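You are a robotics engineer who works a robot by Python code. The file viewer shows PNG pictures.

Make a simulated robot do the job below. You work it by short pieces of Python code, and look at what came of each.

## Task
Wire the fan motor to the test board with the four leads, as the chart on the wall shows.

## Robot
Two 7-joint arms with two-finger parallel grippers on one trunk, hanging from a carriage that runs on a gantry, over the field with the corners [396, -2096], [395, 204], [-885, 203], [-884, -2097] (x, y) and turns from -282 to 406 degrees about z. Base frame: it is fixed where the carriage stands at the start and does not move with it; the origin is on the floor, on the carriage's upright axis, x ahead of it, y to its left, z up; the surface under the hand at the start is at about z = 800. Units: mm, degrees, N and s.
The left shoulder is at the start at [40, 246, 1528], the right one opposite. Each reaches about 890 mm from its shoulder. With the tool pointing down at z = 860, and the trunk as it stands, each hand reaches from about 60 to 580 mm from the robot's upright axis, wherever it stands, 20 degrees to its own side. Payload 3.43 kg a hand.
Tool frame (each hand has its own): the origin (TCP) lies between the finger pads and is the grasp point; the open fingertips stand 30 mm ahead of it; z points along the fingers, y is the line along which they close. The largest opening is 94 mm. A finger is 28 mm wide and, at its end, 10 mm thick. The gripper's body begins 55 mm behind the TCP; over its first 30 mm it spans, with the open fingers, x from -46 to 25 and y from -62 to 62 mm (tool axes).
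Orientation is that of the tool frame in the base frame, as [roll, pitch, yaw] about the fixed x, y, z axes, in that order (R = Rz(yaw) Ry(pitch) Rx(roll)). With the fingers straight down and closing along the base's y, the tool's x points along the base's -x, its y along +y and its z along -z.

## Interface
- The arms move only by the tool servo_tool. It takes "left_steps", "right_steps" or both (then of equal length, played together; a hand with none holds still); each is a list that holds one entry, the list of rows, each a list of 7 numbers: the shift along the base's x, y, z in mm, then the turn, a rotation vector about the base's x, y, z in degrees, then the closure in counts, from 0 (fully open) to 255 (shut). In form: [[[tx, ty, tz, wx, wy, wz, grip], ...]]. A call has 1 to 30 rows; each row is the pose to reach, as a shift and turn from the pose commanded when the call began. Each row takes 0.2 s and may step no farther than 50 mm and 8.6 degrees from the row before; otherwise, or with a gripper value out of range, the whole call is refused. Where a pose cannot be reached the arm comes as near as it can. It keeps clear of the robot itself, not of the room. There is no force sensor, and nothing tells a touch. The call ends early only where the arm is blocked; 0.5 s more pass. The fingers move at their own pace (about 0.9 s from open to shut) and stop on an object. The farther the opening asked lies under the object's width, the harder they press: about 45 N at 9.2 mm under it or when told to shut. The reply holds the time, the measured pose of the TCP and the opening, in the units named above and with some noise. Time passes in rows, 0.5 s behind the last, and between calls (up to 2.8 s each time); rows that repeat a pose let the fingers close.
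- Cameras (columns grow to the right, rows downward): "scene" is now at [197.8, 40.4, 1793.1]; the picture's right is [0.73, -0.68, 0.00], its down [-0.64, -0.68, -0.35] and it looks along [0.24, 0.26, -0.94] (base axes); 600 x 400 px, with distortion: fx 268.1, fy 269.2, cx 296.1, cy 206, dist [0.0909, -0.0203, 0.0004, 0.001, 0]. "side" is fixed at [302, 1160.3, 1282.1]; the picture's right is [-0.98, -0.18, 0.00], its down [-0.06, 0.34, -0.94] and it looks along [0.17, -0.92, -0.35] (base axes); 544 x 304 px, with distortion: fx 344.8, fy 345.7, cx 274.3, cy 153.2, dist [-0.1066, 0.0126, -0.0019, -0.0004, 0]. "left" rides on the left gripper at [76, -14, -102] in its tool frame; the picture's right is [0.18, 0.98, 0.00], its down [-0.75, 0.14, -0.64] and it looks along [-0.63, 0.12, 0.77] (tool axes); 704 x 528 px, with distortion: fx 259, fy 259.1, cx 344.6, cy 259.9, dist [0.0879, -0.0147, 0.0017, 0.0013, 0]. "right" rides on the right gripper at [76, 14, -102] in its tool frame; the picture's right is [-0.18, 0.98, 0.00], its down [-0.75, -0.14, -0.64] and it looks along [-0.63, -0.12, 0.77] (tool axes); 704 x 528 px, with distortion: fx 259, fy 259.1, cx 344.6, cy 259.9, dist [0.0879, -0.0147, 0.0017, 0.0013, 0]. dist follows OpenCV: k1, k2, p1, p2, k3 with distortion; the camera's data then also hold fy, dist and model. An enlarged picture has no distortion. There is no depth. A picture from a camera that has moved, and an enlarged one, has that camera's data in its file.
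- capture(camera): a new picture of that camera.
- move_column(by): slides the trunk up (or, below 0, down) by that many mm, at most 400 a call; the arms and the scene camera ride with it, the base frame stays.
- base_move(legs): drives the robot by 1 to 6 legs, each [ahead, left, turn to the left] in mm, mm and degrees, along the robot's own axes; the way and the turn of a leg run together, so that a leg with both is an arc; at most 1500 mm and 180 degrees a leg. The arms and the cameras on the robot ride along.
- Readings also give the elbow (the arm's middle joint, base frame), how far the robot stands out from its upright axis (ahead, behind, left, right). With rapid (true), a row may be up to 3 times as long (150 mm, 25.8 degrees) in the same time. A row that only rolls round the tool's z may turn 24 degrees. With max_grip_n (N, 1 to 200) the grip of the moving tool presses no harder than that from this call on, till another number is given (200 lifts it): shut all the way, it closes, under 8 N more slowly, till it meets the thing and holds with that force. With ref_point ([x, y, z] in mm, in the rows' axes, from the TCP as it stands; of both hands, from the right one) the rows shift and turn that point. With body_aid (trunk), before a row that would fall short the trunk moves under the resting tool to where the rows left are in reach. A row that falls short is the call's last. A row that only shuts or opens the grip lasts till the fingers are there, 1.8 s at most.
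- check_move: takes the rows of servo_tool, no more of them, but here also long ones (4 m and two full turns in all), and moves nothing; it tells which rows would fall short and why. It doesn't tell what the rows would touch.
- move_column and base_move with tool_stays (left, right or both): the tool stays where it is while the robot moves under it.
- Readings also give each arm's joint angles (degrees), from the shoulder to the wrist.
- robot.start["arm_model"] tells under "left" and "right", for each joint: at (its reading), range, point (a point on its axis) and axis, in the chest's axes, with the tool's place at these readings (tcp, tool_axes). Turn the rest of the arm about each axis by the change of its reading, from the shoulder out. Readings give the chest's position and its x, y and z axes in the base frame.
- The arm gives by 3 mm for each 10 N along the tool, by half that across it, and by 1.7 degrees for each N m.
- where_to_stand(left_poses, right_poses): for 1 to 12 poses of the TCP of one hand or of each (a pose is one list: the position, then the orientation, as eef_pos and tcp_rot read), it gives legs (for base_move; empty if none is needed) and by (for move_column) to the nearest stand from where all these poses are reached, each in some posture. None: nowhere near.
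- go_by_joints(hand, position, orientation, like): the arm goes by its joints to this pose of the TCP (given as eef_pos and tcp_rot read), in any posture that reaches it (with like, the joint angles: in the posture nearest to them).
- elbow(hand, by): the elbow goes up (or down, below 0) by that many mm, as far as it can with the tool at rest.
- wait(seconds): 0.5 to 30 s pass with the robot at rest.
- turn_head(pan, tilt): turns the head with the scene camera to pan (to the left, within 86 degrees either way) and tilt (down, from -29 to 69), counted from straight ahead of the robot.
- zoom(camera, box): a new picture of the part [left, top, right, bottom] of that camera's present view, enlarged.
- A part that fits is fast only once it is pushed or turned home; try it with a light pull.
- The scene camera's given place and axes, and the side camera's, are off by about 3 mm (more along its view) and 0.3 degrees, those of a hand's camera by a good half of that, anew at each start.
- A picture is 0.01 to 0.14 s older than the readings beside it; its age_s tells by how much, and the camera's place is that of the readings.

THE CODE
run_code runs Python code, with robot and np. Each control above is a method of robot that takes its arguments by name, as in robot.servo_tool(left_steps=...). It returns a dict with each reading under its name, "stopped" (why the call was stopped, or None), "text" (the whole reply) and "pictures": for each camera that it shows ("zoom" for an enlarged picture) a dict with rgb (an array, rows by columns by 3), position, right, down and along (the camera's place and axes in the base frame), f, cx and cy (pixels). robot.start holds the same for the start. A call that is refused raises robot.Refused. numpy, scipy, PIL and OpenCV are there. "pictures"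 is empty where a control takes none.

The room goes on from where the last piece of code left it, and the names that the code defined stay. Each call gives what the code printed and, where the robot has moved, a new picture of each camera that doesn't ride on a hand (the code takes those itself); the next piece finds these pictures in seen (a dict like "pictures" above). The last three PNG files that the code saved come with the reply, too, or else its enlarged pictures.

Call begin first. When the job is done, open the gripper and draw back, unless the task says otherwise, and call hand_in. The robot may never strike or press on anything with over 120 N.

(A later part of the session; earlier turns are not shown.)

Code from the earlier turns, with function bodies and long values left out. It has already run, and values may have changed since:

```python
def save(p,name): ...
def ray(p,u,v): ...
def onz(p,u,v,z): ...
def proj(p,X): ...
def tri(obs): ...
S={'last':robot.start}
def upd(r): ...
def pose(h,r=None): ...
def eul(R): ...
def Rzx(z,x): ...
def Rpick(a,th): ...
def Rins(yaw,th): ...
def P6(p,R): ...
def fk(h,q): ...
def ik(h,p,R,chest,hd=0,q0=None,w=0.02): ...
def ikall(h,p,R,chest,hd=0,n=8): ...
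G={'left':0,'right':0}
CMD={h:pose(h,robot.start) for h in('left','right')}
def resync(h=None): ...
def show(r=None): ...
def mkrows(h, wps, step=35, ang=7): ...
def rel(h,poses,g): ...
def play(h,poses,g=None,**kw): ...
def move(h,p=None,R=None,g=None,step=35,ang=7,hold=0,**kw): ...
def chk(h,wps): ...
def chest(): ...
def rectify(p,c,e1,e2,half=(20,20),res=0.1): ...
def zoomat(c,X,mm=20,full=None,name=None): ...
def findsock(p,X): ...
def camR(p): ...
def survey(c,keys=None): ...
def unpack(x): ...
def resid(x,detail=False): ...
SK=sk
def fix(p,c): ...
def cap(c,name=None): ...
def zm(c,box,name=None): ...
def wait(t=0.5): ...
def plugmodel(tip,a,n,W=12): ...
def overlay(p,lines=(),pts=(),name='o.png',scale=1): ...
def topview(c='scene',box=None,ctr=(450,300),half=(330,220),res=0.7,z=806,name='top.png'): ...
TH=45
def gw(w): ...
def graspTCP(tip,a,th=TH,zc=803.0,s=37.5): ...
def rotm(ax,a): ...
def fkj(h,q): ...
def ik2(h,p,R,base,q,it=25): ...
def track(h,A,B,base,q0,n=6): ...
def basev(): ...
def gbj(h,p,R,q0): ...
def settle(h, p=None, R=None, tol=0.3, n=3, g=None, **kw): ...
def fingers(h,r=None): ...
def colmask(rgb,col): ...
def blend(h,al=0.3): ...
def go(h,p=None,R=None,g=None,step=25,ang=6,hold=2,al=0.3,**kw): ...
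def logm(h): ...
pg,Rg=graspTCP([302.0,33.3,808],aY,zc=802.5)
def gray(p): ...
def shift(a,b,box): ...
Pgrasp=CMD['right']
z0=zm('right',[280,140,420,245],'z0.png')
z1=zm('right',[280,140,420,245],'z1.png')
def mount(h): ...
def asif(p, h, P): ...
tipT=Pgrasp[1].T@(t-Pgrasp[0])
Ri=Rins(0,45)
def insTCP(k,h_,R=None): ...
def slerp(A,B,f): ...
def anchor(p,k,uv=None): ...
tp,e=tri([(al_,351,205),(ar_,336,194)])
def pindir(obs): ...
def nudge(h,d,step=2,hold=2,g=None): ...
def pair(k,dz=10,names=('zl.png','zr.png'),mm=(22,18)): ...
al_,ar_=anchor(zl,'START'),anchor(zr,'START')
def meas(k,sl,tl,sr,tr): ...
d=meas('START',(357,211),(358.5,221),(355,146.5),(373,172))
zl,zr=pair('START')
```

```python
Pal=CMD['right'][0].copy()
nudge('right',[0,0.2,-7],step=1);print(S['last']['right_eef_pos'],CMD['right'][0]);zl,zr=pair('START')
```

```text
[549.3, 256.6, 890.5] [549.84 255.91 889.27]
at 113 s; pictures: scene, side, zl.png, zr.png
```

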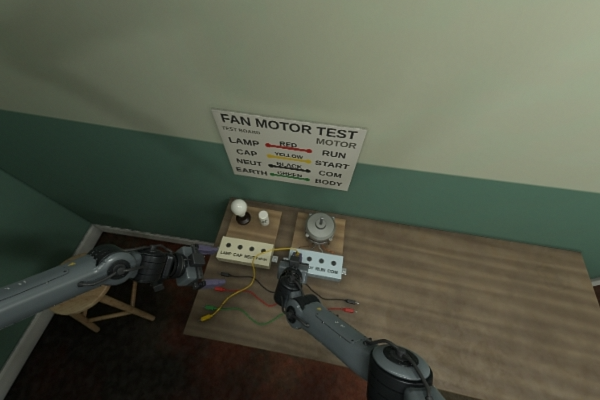

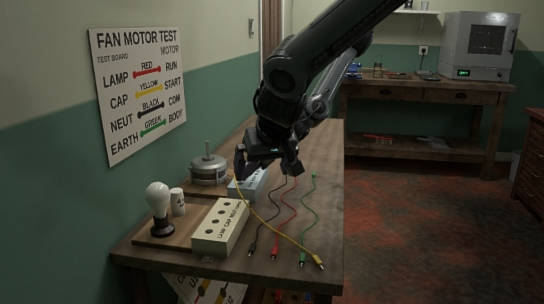

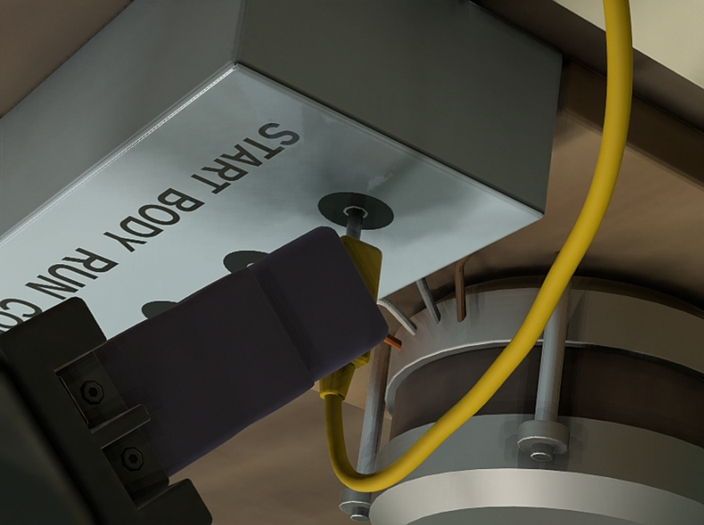

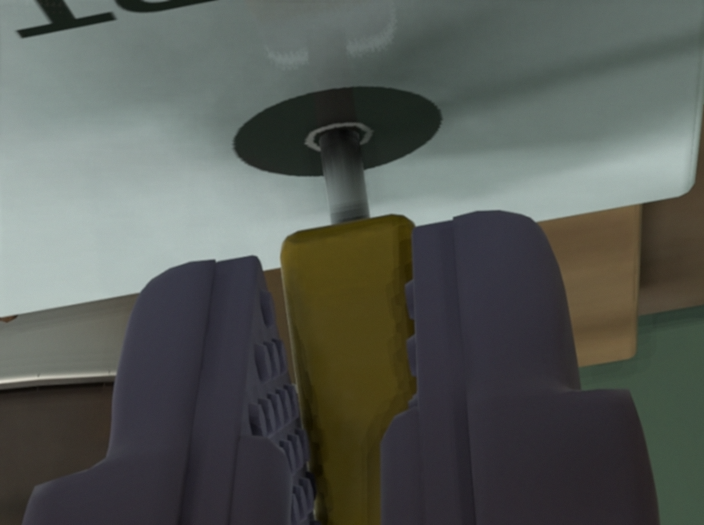

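```python
nudge('right',[0,0,-8],step=1);print(S['last']['right_eef_pos'],S['last']['right_tcp_rot'],CMD['right'][0]);zl,zr=pair('START')
```

```text
[548.9, 255.3, 885.6] [179.9, 44.9, 179.8] [549.84 255.91 881.27]
at 115 s; pictures: scene, side, zl.png, zr.png
```

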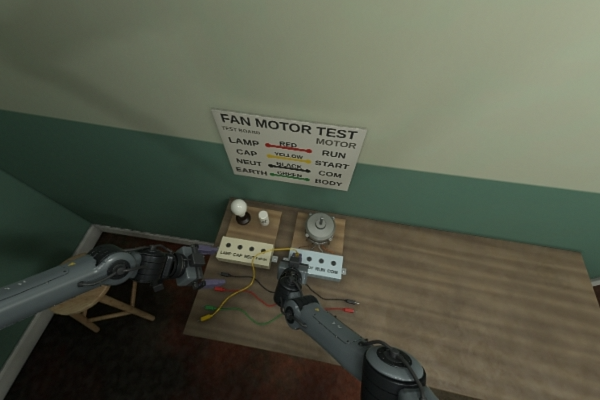

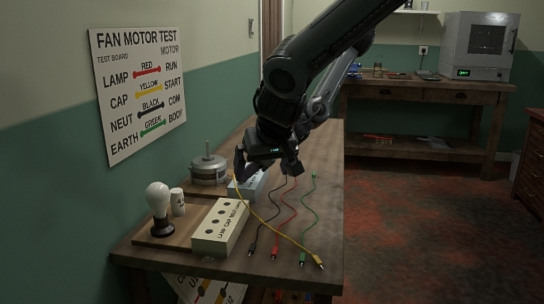

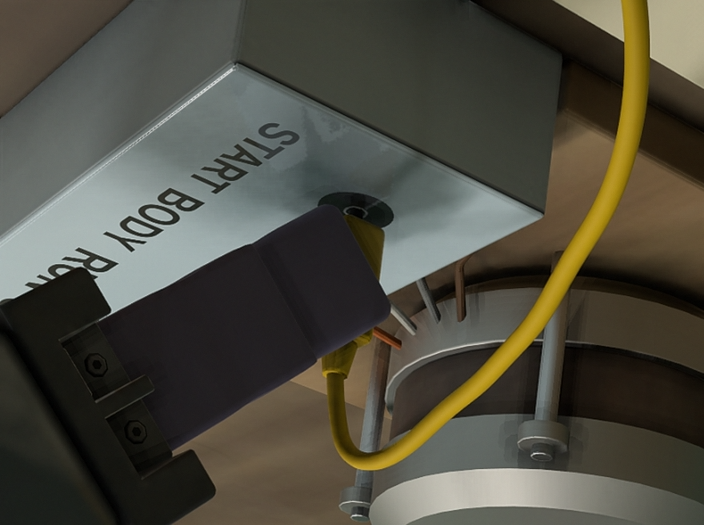

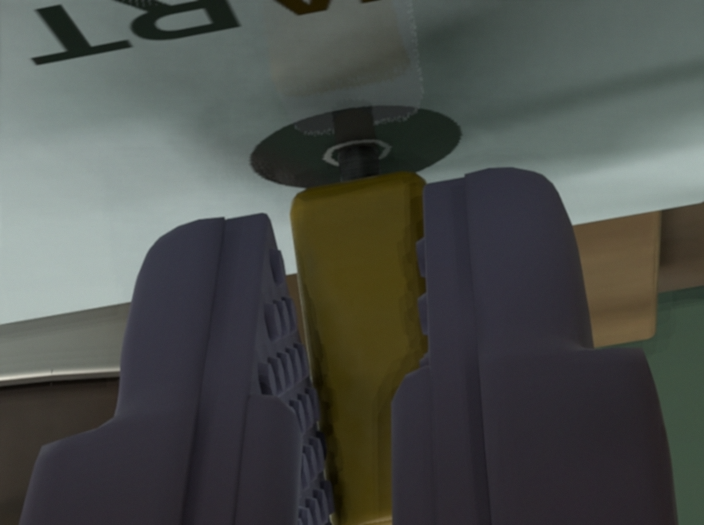

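```python
def onplane(p,u,v,X,n):
    o,d=ray(p,u,v);n=np.array(n,float);return o+d*((np.array(X)-o)@n)/(d@n)
b=anchor(zr,'START',(356.5,153));print('gap',onplane(b,358,179,SK['START']-[5.3,0,0],[1,0,0])-SK['START'])
a=anchor(zl,'START',(357,211));print('relief end',onplane(a,335,374,SK['START'],[0,1,0])-SK['START'])
nudge('right',[0,0,-4],step=1);print(S['last']['right_eef_pos'],S['last']['right_tcp_rot'],CMD['right'][0]);zl,zr=pair('START')
```

```text
gap [-5.3   0.37  4.26]
relief end [ 0.45  0.   41.99]
[548.8, 256.6, 880.5] [-179.7, 45.0, 179.9] [549.84 255.91 877.27]
at 116 s; pictures: scene, side, zl.png, zr.png
```

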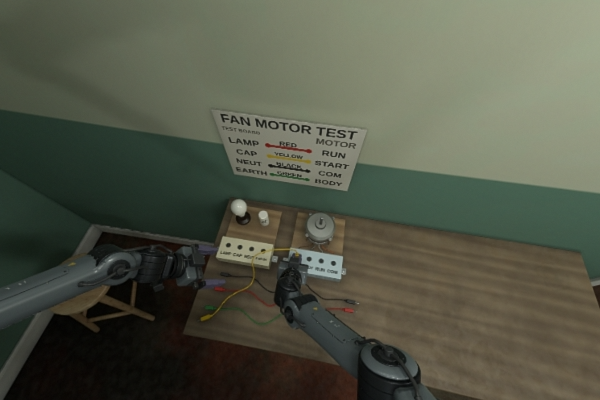

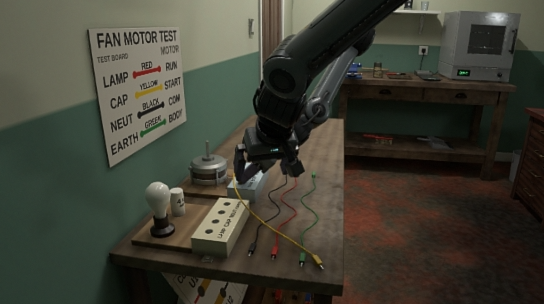

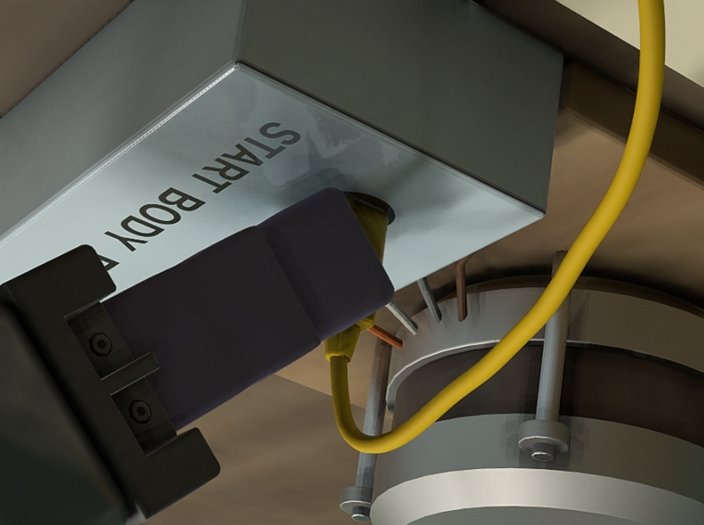

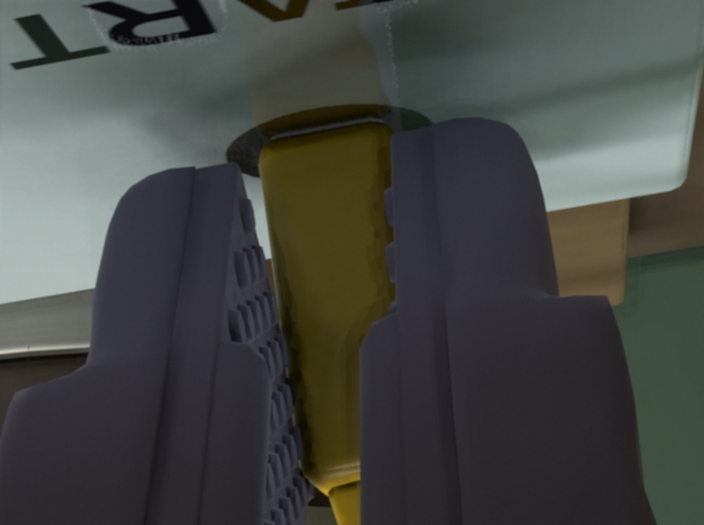

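```python
def relief(u,v,k,suv): 
    a=anchor(zl,k,suv);X=onplane(a,u,v,SK[k],[0,1,0])-SK[k];print('relief end',X);return X
relief(338.5,357,'START',(357,211))
zl0=zl;mml=np.linalg.norm(SK['START']-zl['position'])/zl['f']/0.9
nudge('right',[0,0,-2.5],step=1);zl,zr=pair('START');print('push',shift(zl0,zl,(318,325,375,365))[0]*mml,S['last']['right_eef_pos'],CMD['right'][0])
nudge('right',[0,0,6],step=1.5);zl,zr=pair('START');print('unload',shift(zl0,zl,(318,325,375,365))[0]*mml,S['last']['right_eef_pos'],CMD['right'][0])
nudge('right',[0,0,1.2],step=1);zl,zr=pair('START');print('pull',shift(zl0,zl,(318,325,375,365))[0]*mml,S['last']['right_eef_pos'],CMD['right'][0])
```

```text
relief end [ 0.73 -0.   37.58]
push [-0.38 -0.25] [548.6, 256.7, 880.3] [549.84 255.91 874.77]
unload [-0.42 -0.01] [549.1, 256.3, 880.7] [549.84 255.91 880.77]
pull [0.16 0.24] [549.2, 256.3, 880.9] [549.84 255.91 881.97]
at 120 s; pictures: scene, side, zl.png, zr.png
```

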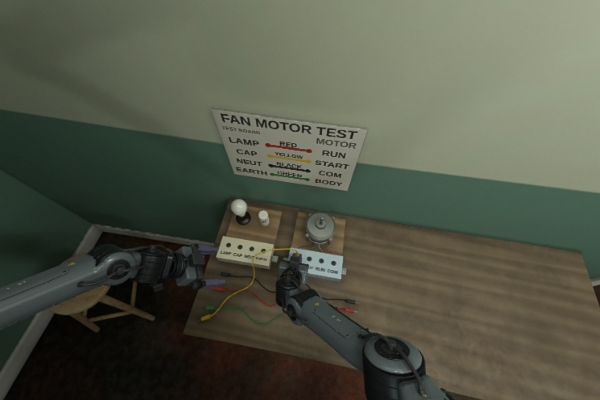

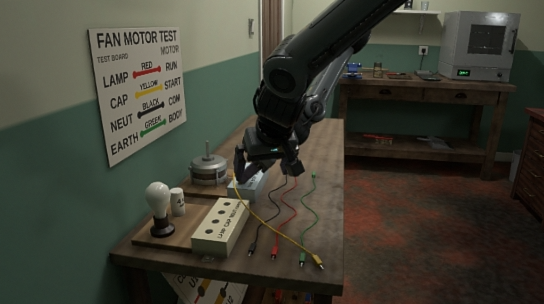

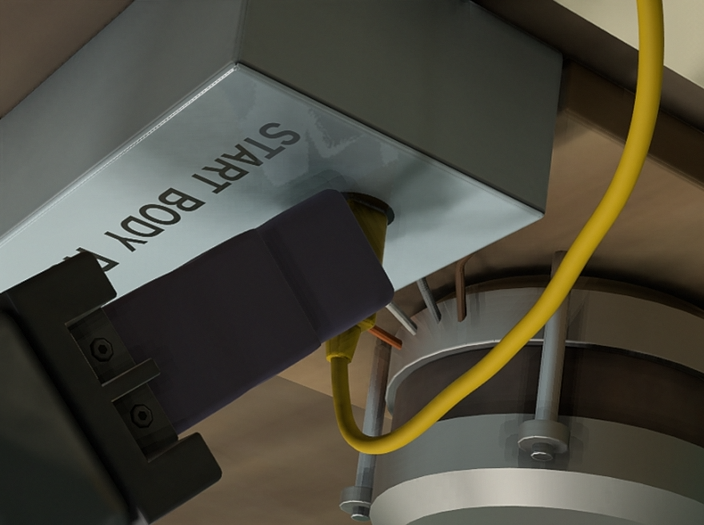

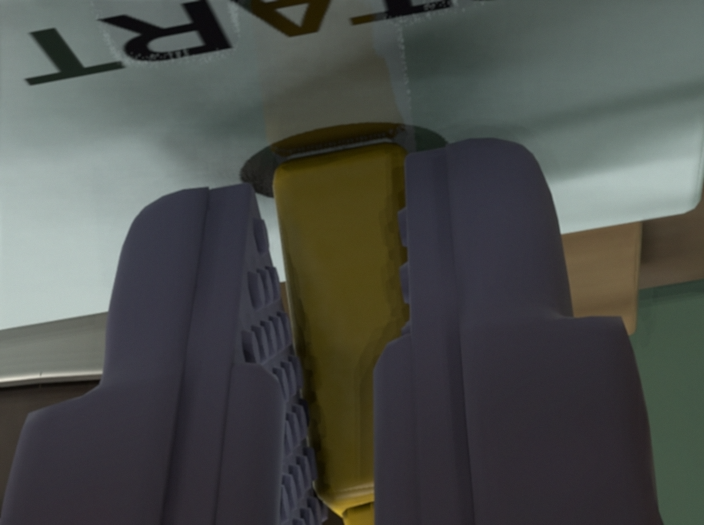

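```python
nudge('right',[0,0,-6],step=1.5);nudge('right',[0,0,4],step=1.5)
go('right',g=gw(28),al=0,hold=4)
zl,zr=pair('START')
nudge('right',[-25,0,10],step=6);go('right',CMD['right'][0]+[-45,-15,50],step=15);logm('right');show()
zl=zoomat('left',SK['START']+[0,0,20],35,None,'zl.png');topview(name='top.png')
```

```text
t 127.6 stopped None base [55.9, 195.5, 0.2] chest [56.1, 193.4, 1542.9]
  left [450.8, 498.9, 1010.6] [179.8, 35.0, 120.2] w 94.1 q [26.1, 66.7, -69.2, 97.0, -26.5, 0.3, 41.0]
  right [478.6, 242.2, 939.2] [180.0, 44.8, 179.9] w 27.7 q [37.7, 5.6, -109.1, 69.4, 20.7, -65.3, 90.5]
at 128 s; pictures: scene, side, zr.png, zl.png, top.png
```

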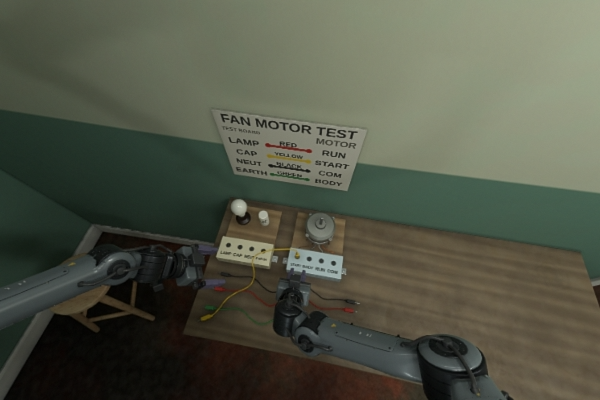

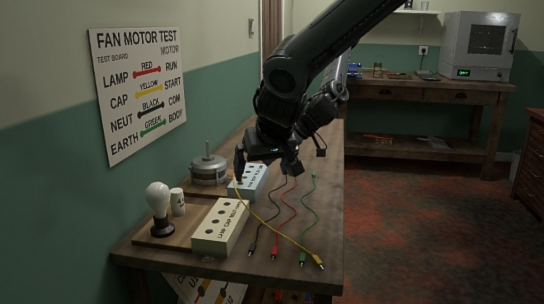

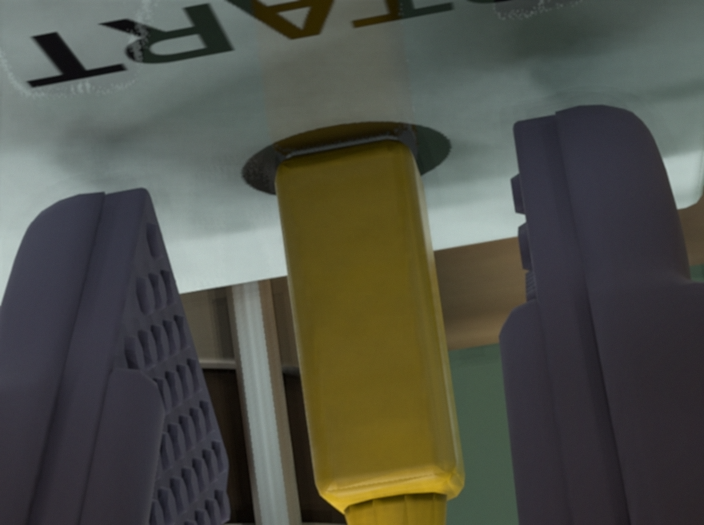

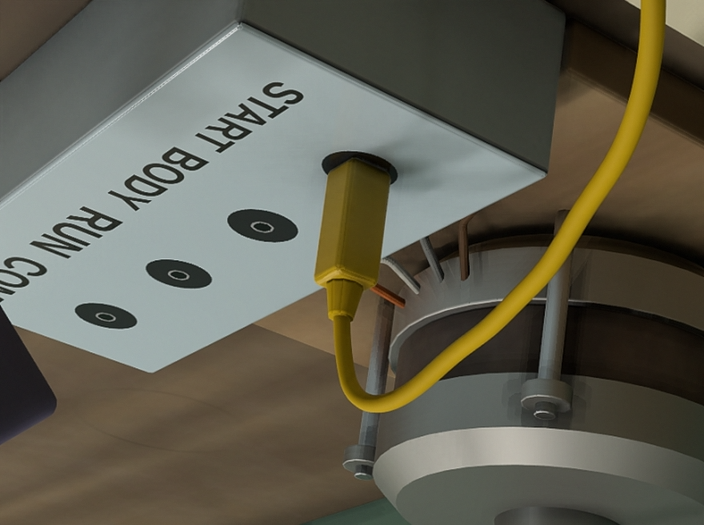

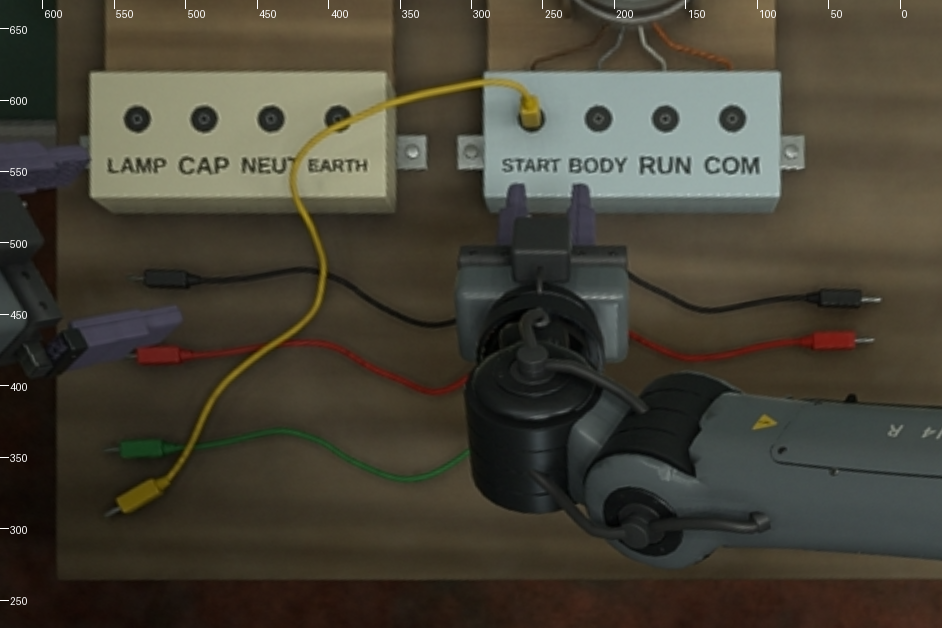

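```python
def hover(h,tip,a,w=24,via=None,dz=25):
    global pg,Rg
    pg,Rg=graspTCP(tip,a,zc=801.0);p0,R0=CMD[h]
    wps=(via or [])+[(pg+[10,0,75],slerp(Rg,Ri,.18)),(pg+[0,0,38],Rg),(pg+[0,0,dz],Rg)]
    t=chk(h,mkrows(h,wps,45,12)+[(pg,Rg)]);print(t)
    if 'every row' not in t: return None
    G[h]=gw(w)
    if not play(h,mkrows(h,wps[:-1],25,6)): return None
    blend(h,.5);logm(h);go(h,pg+[0,0,dz+4],Rg,al=.4);logm(h);go(h,pg+[0,0,dz],Rg,al=.3);logm(h)
    return look(h,tip,a)
def look(h,tip,a,mm=40):
    f=cap(h,'f.png');a=np.array(a,float);z=zoomat(h,np.array(tip)-a*26,mm,f);z=asif(z,h,CMD[h]);save(z,'z.png');return z
tipG,aG=np.array([369,29,808.]),np.array([0,-1,0.])
z=hover('right',tipG,aG,via=[([430,150,940],slerp(Rpick(aG,45),Ri,.6))]);show()
```

```text
every row is in reach
t 133.6 stopped None base [55.9, 195.5, 0.2] chest [54.6, 193.4, 1544.3]
  left [450.7, 498.8, 1010.6] [179.8, 35.0, 120.2] w 94.1 q [26.1, 66.6, -69.3, 96.9, -26.5, 0.3, 41.0]
  right [368.8, 77.1, 857.8] [-179.6, -44.9, -90.3] w 23.7 q [26.5, -7.6, -71.8, 29.8, -48.6, -86.0, 19.2]
at 134 s; pictures: scene, side, f.png, z.png
```

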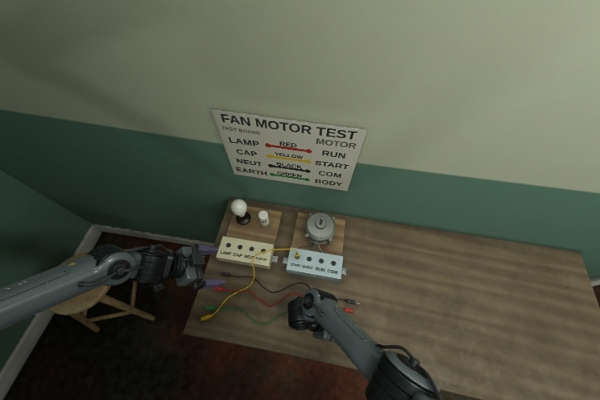

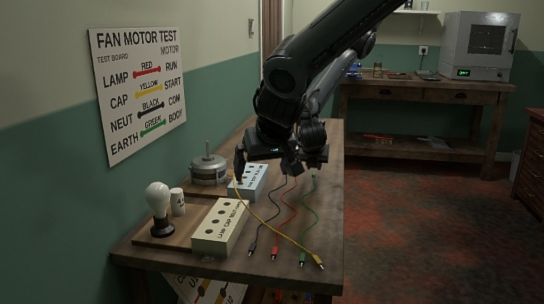

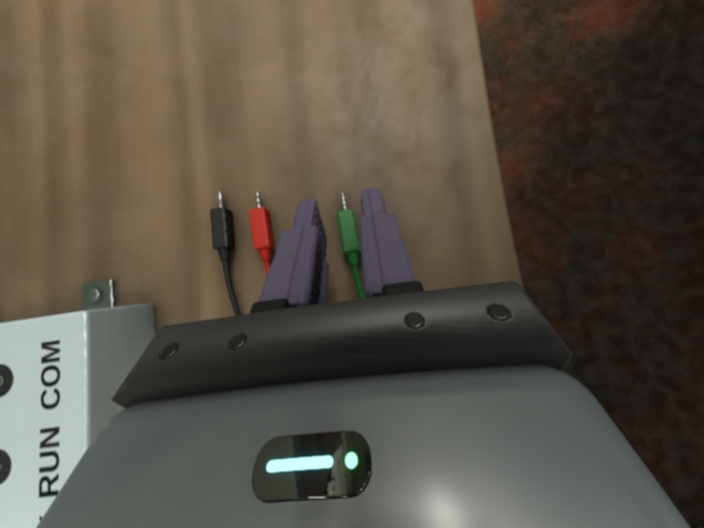

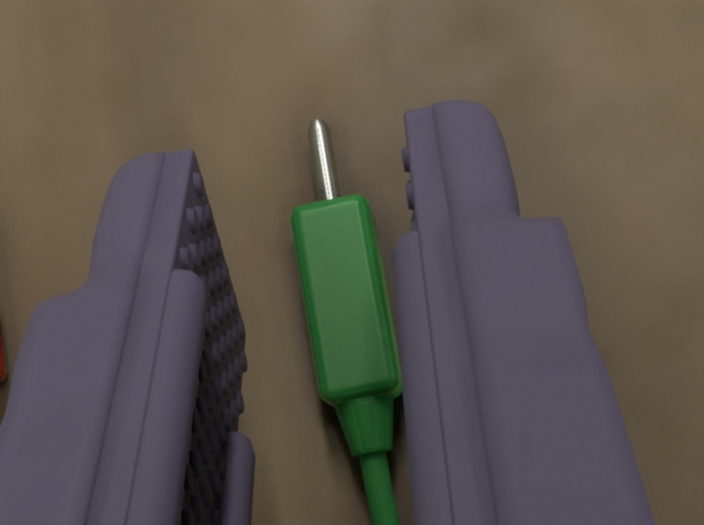

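```python
BOX={'right':[280,140,420,245],'left':[270,140,410,245]}
def refine(z,tp,ex,zax=808):
    t=onz(z,*tp,zax);e=onz(z,*ex,zax);print('tip',t,'exit',e,'len',np.linalg.norm(t-e));return t,(t-e)/np.linalg.norm(t-e)
def descend(h,tip,a,th=TH,zc=801.0):
    global pg,Rg
    pg,Rg=graspTCP(tip,a,th=th,zc=zc)
    for dz in(16,7,0):
        if not go(h,pg+[0,0,dz],Rg,step=4,al=0.25 if dz else 0): return False
        logm(h)
    print('at',S['last'][h+'_eef_pos'],CMD[h][0]);zm(h,BOX[h],'zpre.png');return True
def grasp(h,lift=40):
    global Pgrasp,z0,z1
    go(h,g=gw(14),al=0,hold=3);go(h,g=255,al=0,hold=4);Pgrasp=CMD[h];z0=zm(h,BOX[h],'z0.png')
    go(h,CMD[h][0]+[0,0,lift],step=8);logm(h);z1=zm(h,BOX[h],'z1.png');print('width',S['last'][h+'_grip_width'])
tipG,aG=refine(z,(318,120),(372,453))
if descend('right',tipG,aG): grasp('right')
```

```text
tip [370.81  33.28 808.  ] exit [369.7   84.69 808.  ] len 51.420060580772784
at [369.2, 81.6, 832.8] [369.76  82.08 832.11]
width 10.8
at 142 s; pictures: scene, side, zpre.png, z0.png, z1.png
```

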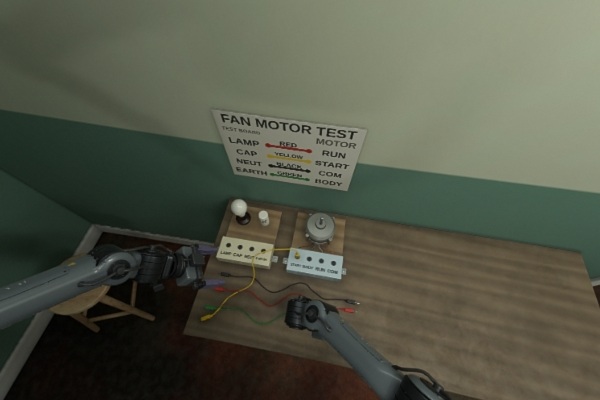

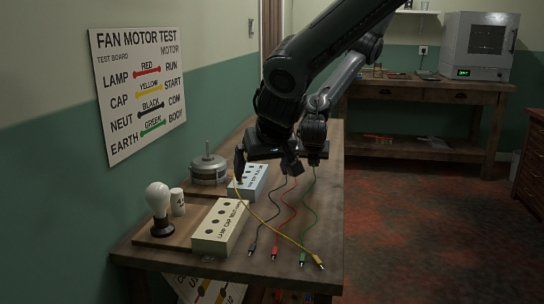

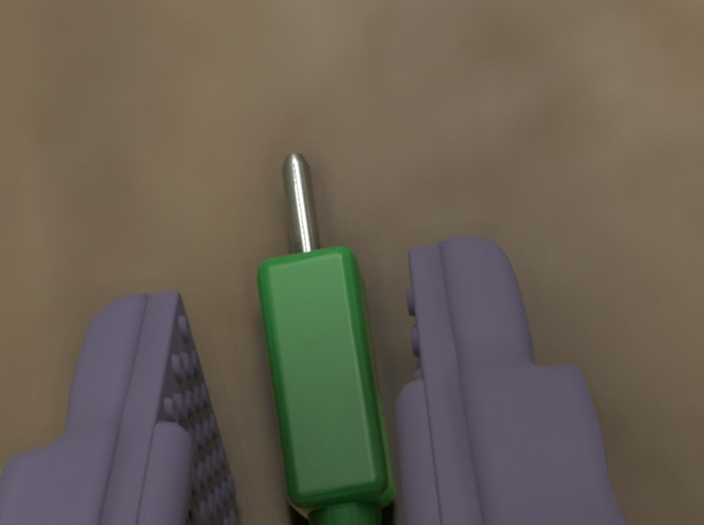

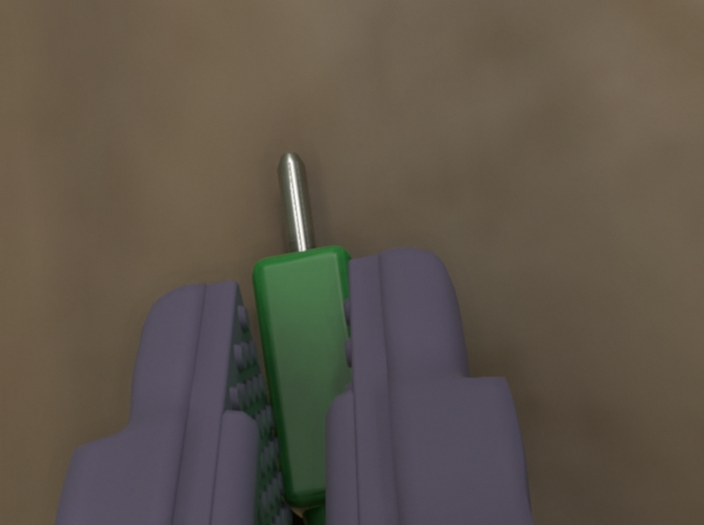

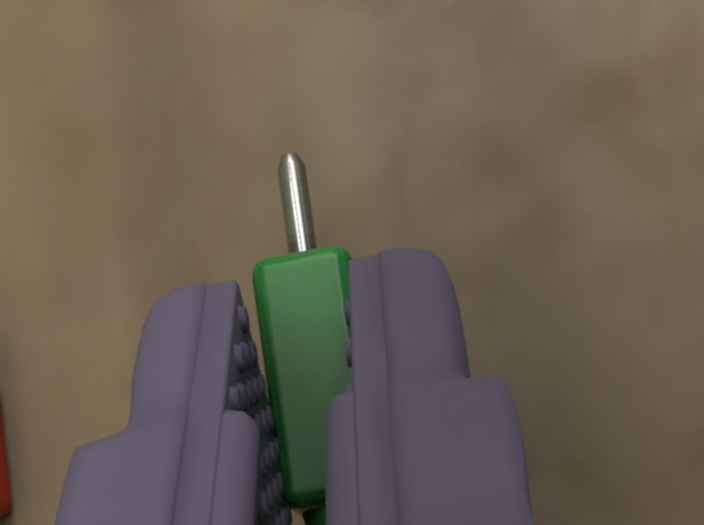

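```python
def settip(h,uv,zax=808):
    global tipT
    t=onz(asif(z0,h,Pgrasp),*uv,zax);tipT=Pgrasp[1].T@(t-Pgrasp[0]);print('tip in tool',tipT);tipT[1]=0
def carry(h,k,wps,R=None):
    R=Ri if R is None else R
    wps=wps+[(insTCP(k,35,R),R)]
    t=chk(h,mkrows(h,wps,45,12)+[(insTCP(k,-20,R),R)]);print(t)
    if 'every row' not in t: return False
    if not play(h,mkrows(h,wps,18,5)): return False
    blend(h,.5);logm(h);go(h,insTCP(k,20,R),R,step=8,al=.4);logm(h);go(h,insTCP(k,7,R),R,step=5,al=.3);logm(h);return True
settip('right',(290,153));R0=CMD['right'][1]
ok=carry('right','BODY',[([385,110,895],slerp(R0,Ri,.2)),([440,150,930],slerp(R0,Ri,.6)),([500,185,940],Ri)]);show()
zl,zr=pair('BODY');al_,ar_=anchor(zl,'BODY'),anchor(zr,'BODY');print(al_ and al_['suv'],ar_ and ar_['suv'])
```

```text
tip in tool [17.32 -0.72 51.42]
every row is in reach
t 150.0 stopped None base [55.9, 195.5, 0.2] chest [55.6, 193.1, 1544.1]
  left [450.8, 498.9, 1010.7] [179.8, 35.0, 120.2] w 94.1 q [26.2, 66.8, -69.2, 97.1, -26.6, 0.3, 41.1]
  right [551.2, 210.0, 902.0] [179.9, 44.8, 179.8] w 10.8 q [23.3, 0.5, -77.8, 49.9, 28.2, -41.1, 57.8]
[354.82 211.45] [340.51 138.47]
at 150 s; pictures: scene, side, zl.png, zr.png
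```

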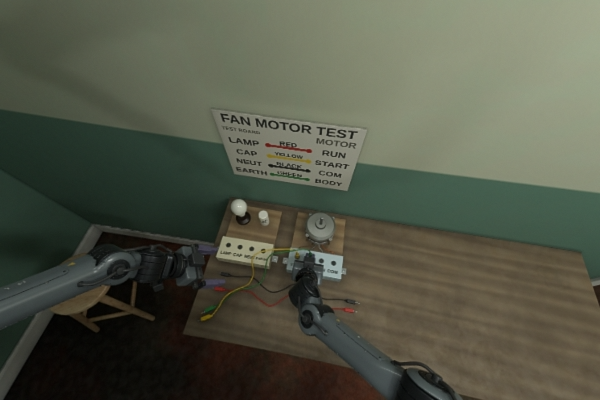

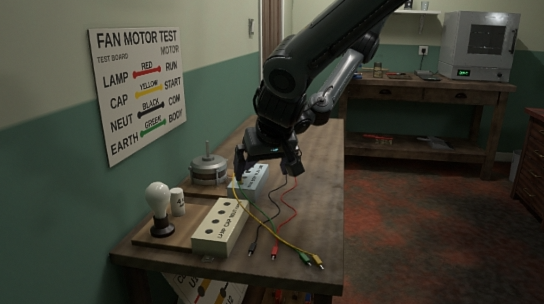

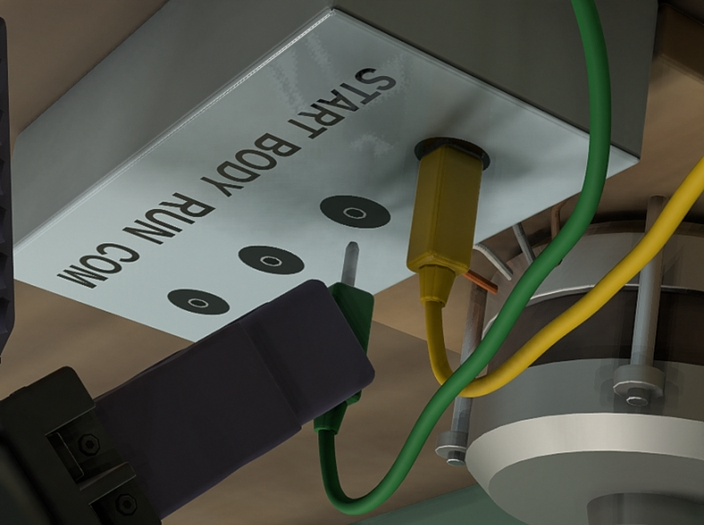

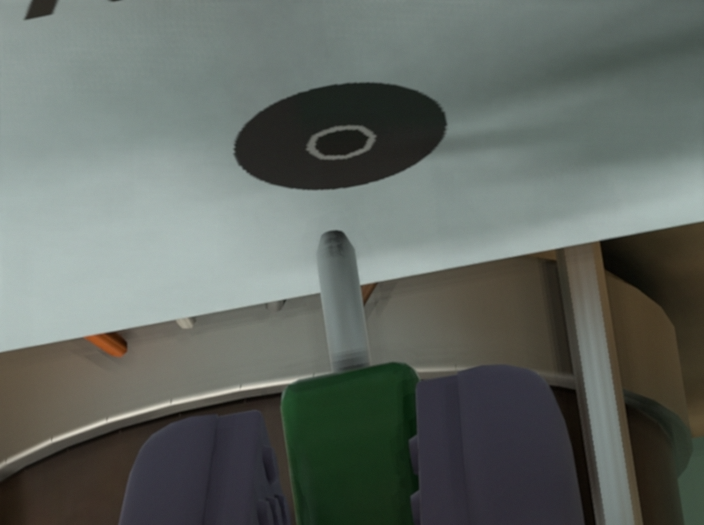

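```python
d=meas('BODY',(354.8,211.5),(353,242),(340.5,139),(333.5,232))
nudge('right',[-d[0],-d[1],-(d[2]-2)]);zl,zr=pair('BODY')
```

```text
tip-sock [ 1.83 -1.91  7.29] [0.0, 0.0]
at 151 s; pictures: scene, side, zl.png, zr.png
```

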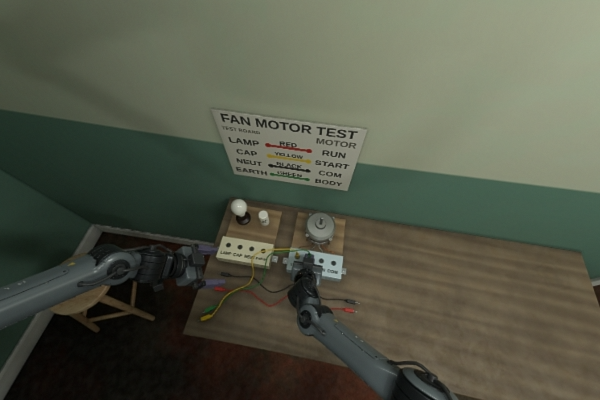

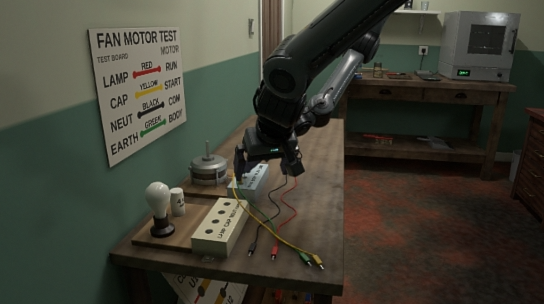

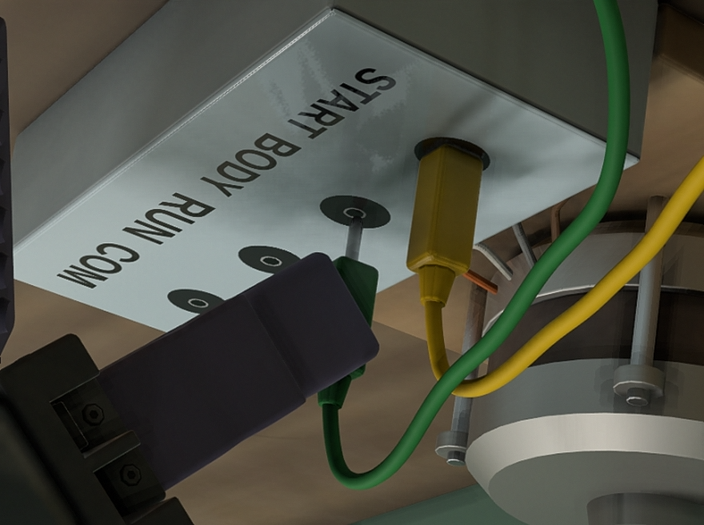

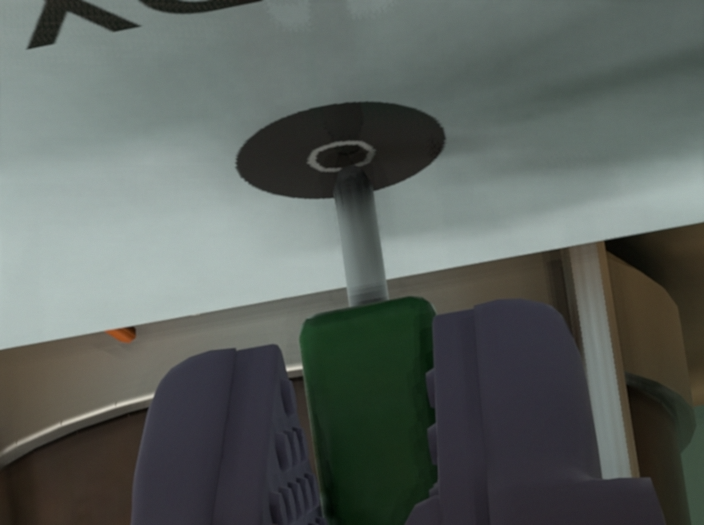

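```python
d=meas('BODY',(354.8,211.5),(357,217),(340.7,153),(351,168))
nudge('right',[-d[0],-d[1],-0.5]);Zt=CMD['right'][0][2]-(d[2]-.5)
nudge('right',[0,0,-6],step=1);zl,zr=pair('BODY');print(S['last']['right_eef_pos'],CMD['right'][0],Zt)
```

```text
tip-sock [0.51 0.63 1.42] [0.1, 0.1]
[548.2, 212.2, 890.2] [548.11 211.32 890.56] 895.6339926572714
at 154 s; pictures: scene, side, zl.png, zr.png
```

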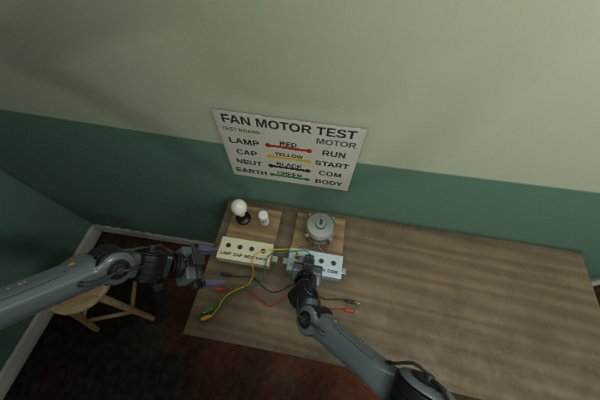

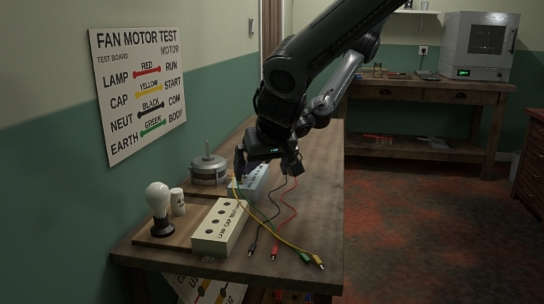

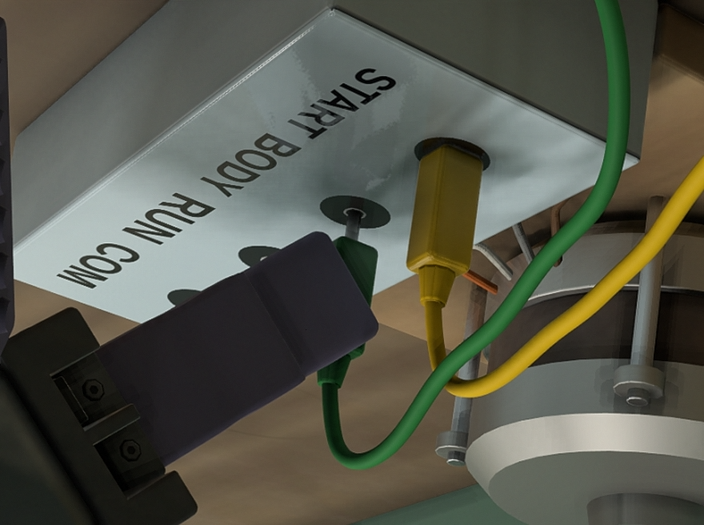

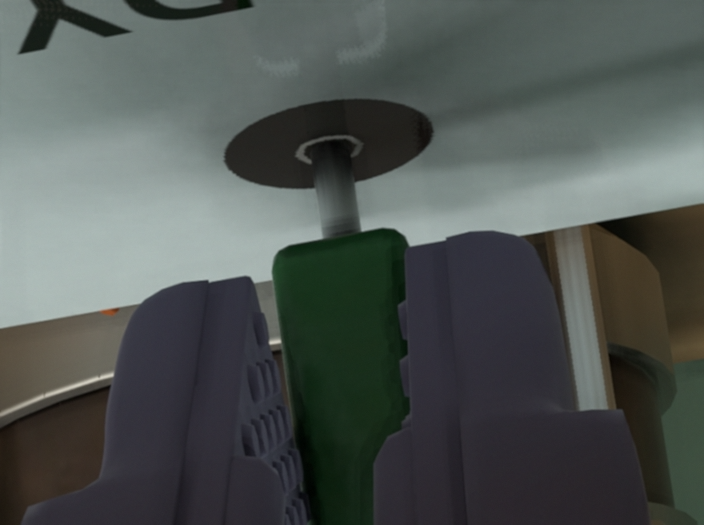

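```python
def toz(h,z,step=1.2): return nudge(h,[0,0,z-CMD[h][0][2]],step=step)
def home(h,k,box):
    global zl,zr
    oi=0 if h=='right' else 1
    toz(h,Zt-18,1);a=pair(k)[oi];mm=np.linalg.norm(SK[k]-a['position'])/a['f']/0.9;print('seat',S['last'][h+'_eef_pos'],CMD[h][0])
    for nm,dz in(('press',-20.3),('pull',-13),('again',-19),('rest',-15.2)):
        toz(h,Zt+dz,1.5);zl,zr=pair(k);s_,c_=shift(a,(zl,zr)[oi],box);print(nm,s_*mm,round(float(c_),2),S['last'][h+'_eef_pos'])
home('right','BODY',(312,305,370,355))
```

```text
seat [548.0, 211.7, 881.0] [548.11 211.32 877.63]
press [-0.02 -0.09] 0.99 [547.8, 211.8, 880.8]
pull [-0.01 -0.21] 0.99 [548.2, 211.6, 881.1]
again [ 0.25 -1.  ] 0.99 [547.9, 211.8, 880.9]
rest [ 0.01 -0.2 ] 0.99 [548.1, 211.6, 881.1]
at 162 s; pictures: scene, side, zl.png, zr.png
```

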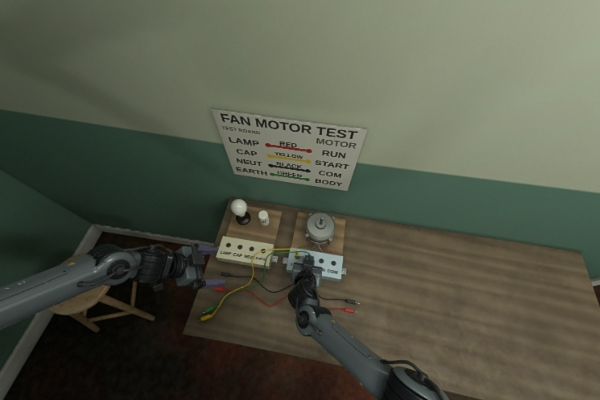

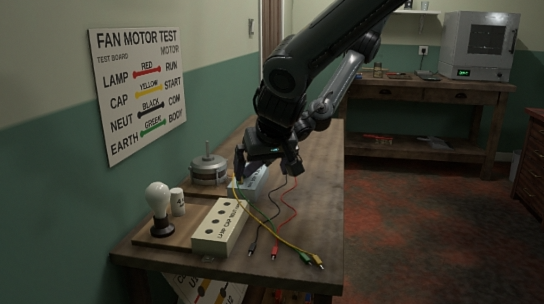

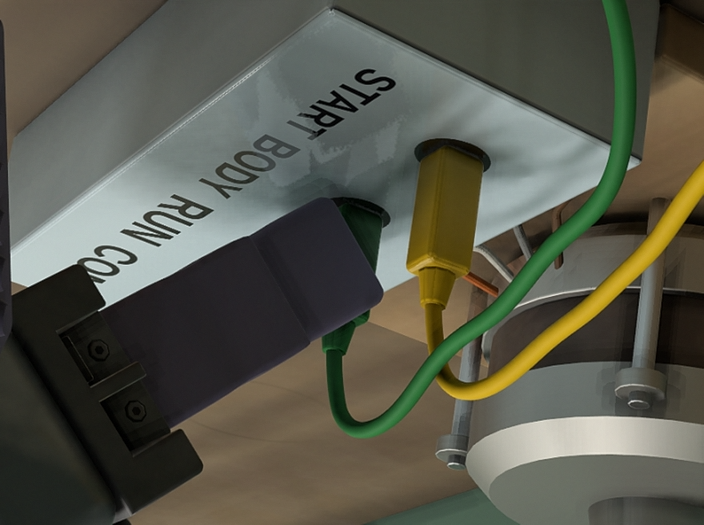

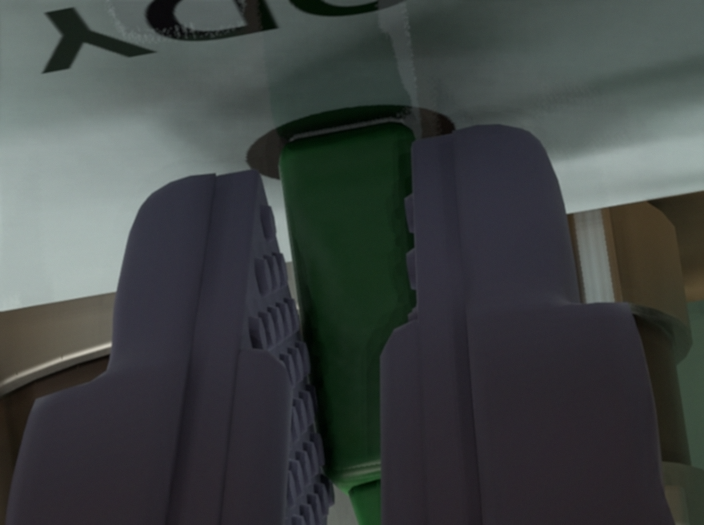

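```python
def release(h,dy=0):
    go(h,g=gw(26),al=0,hold=4);nudge(h,[-25,0,10],step=6);go(h,CMD[h][0]+[-45,dy,50],step=15);logm(h)
release('right',-15)
zl=zoomat('left',SK['BODY']+[0,0,20],35,None,'zl.png')
r=upd(robot.move_column(by=-45,tool_stays='both'));resync();show()
tipR,aR=np.array([431.6,19.4,808.]),np.array([0.02,-1,0.])
z=hover('right',tipR,aR,w=20,via=[([455,125,940],slerp(Rpick(aR,45),Ri,.6))]);show()
```

```text
t 167.7 stopped None base [55.9, 195.5, 0.2] chest [54.5, 193.2, 1500.2]
  left [449.7, 499.8, 1009.2] [179.8, 35.0, 120.2] w 94.1 q [29.0, 71.7, -68.9, 104.3, -29.0, -0.8, 45.3]
  right [479.5, 195.1, 940.3] [179.8, 45.0, 179.8] w 25.4 q [22.2, 14.1, -87.9, 82.7, 47.5, -59.0, 45.1]
every row is in reach
t 174.9 stopped None base [55.9, 195.5, 0.2] chest [54.5, 193.2, 1499.9]
  left [449.7, 500.1, 1009.1] [179.8, 35.0, 120.2] w 94.1 q [29.0, 71.7, -68.8, 104.3, -29.1, -0.8, 45.3]
  right [430.3, 67.8, 857.1] [179.7, -45.2, -88.6] w 19.6 q [23.4, 1.6, -67.3, 50.7, -5.9, -98.7, -27.6]
at 175 s; pictures: scene, side, zl.png, f.png, z.png
```

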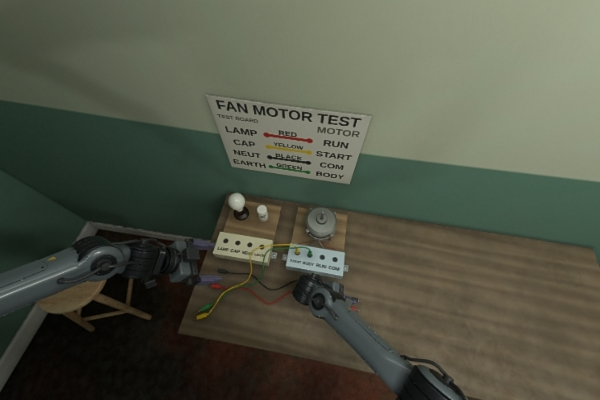

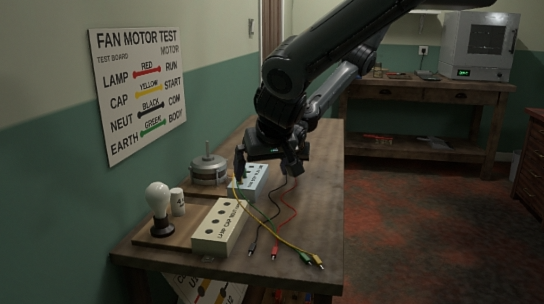

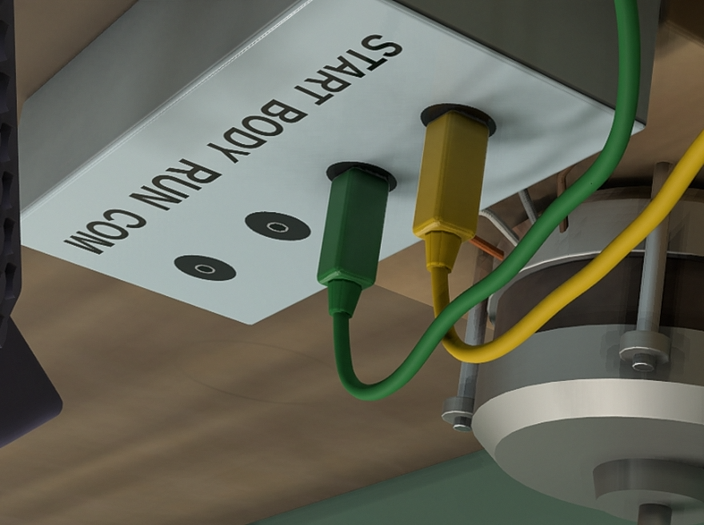

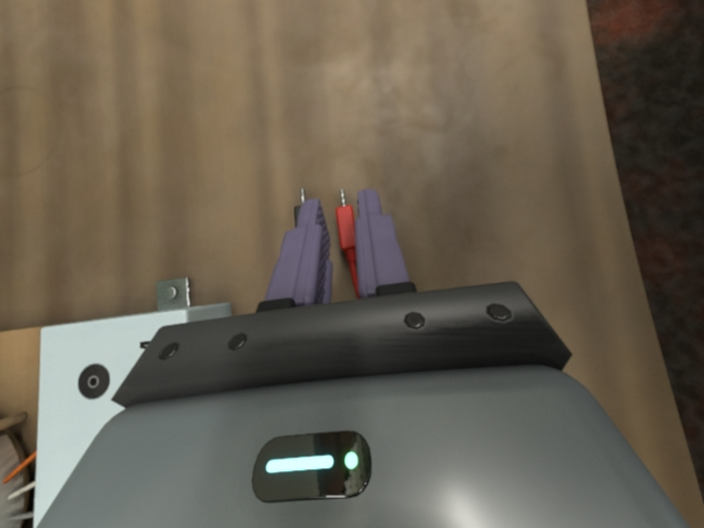

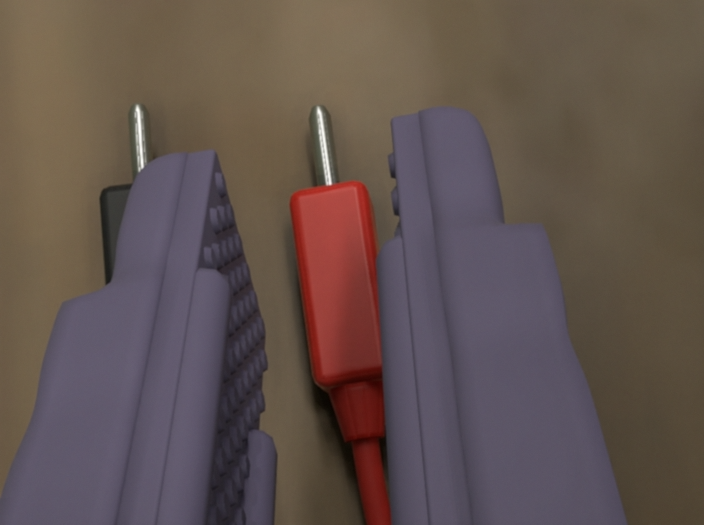

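```python
tipR,aR=refine(z,(318,106),(366,440));print(aR)
if descend('right',tipR,aR): grasp('right')
```

```text
tip [433.6   20.82 808.  ] exit [432.32  72.78 808.  ] len 51.975197410575845
[ 0.02 -1.    0.  ]
at [431.5, 68.8, 831.1] [432.4   69.62 832.11]
width 10.8
at 183 s; pictures: scene, side, zpre.png, z0.png, z1.png
```

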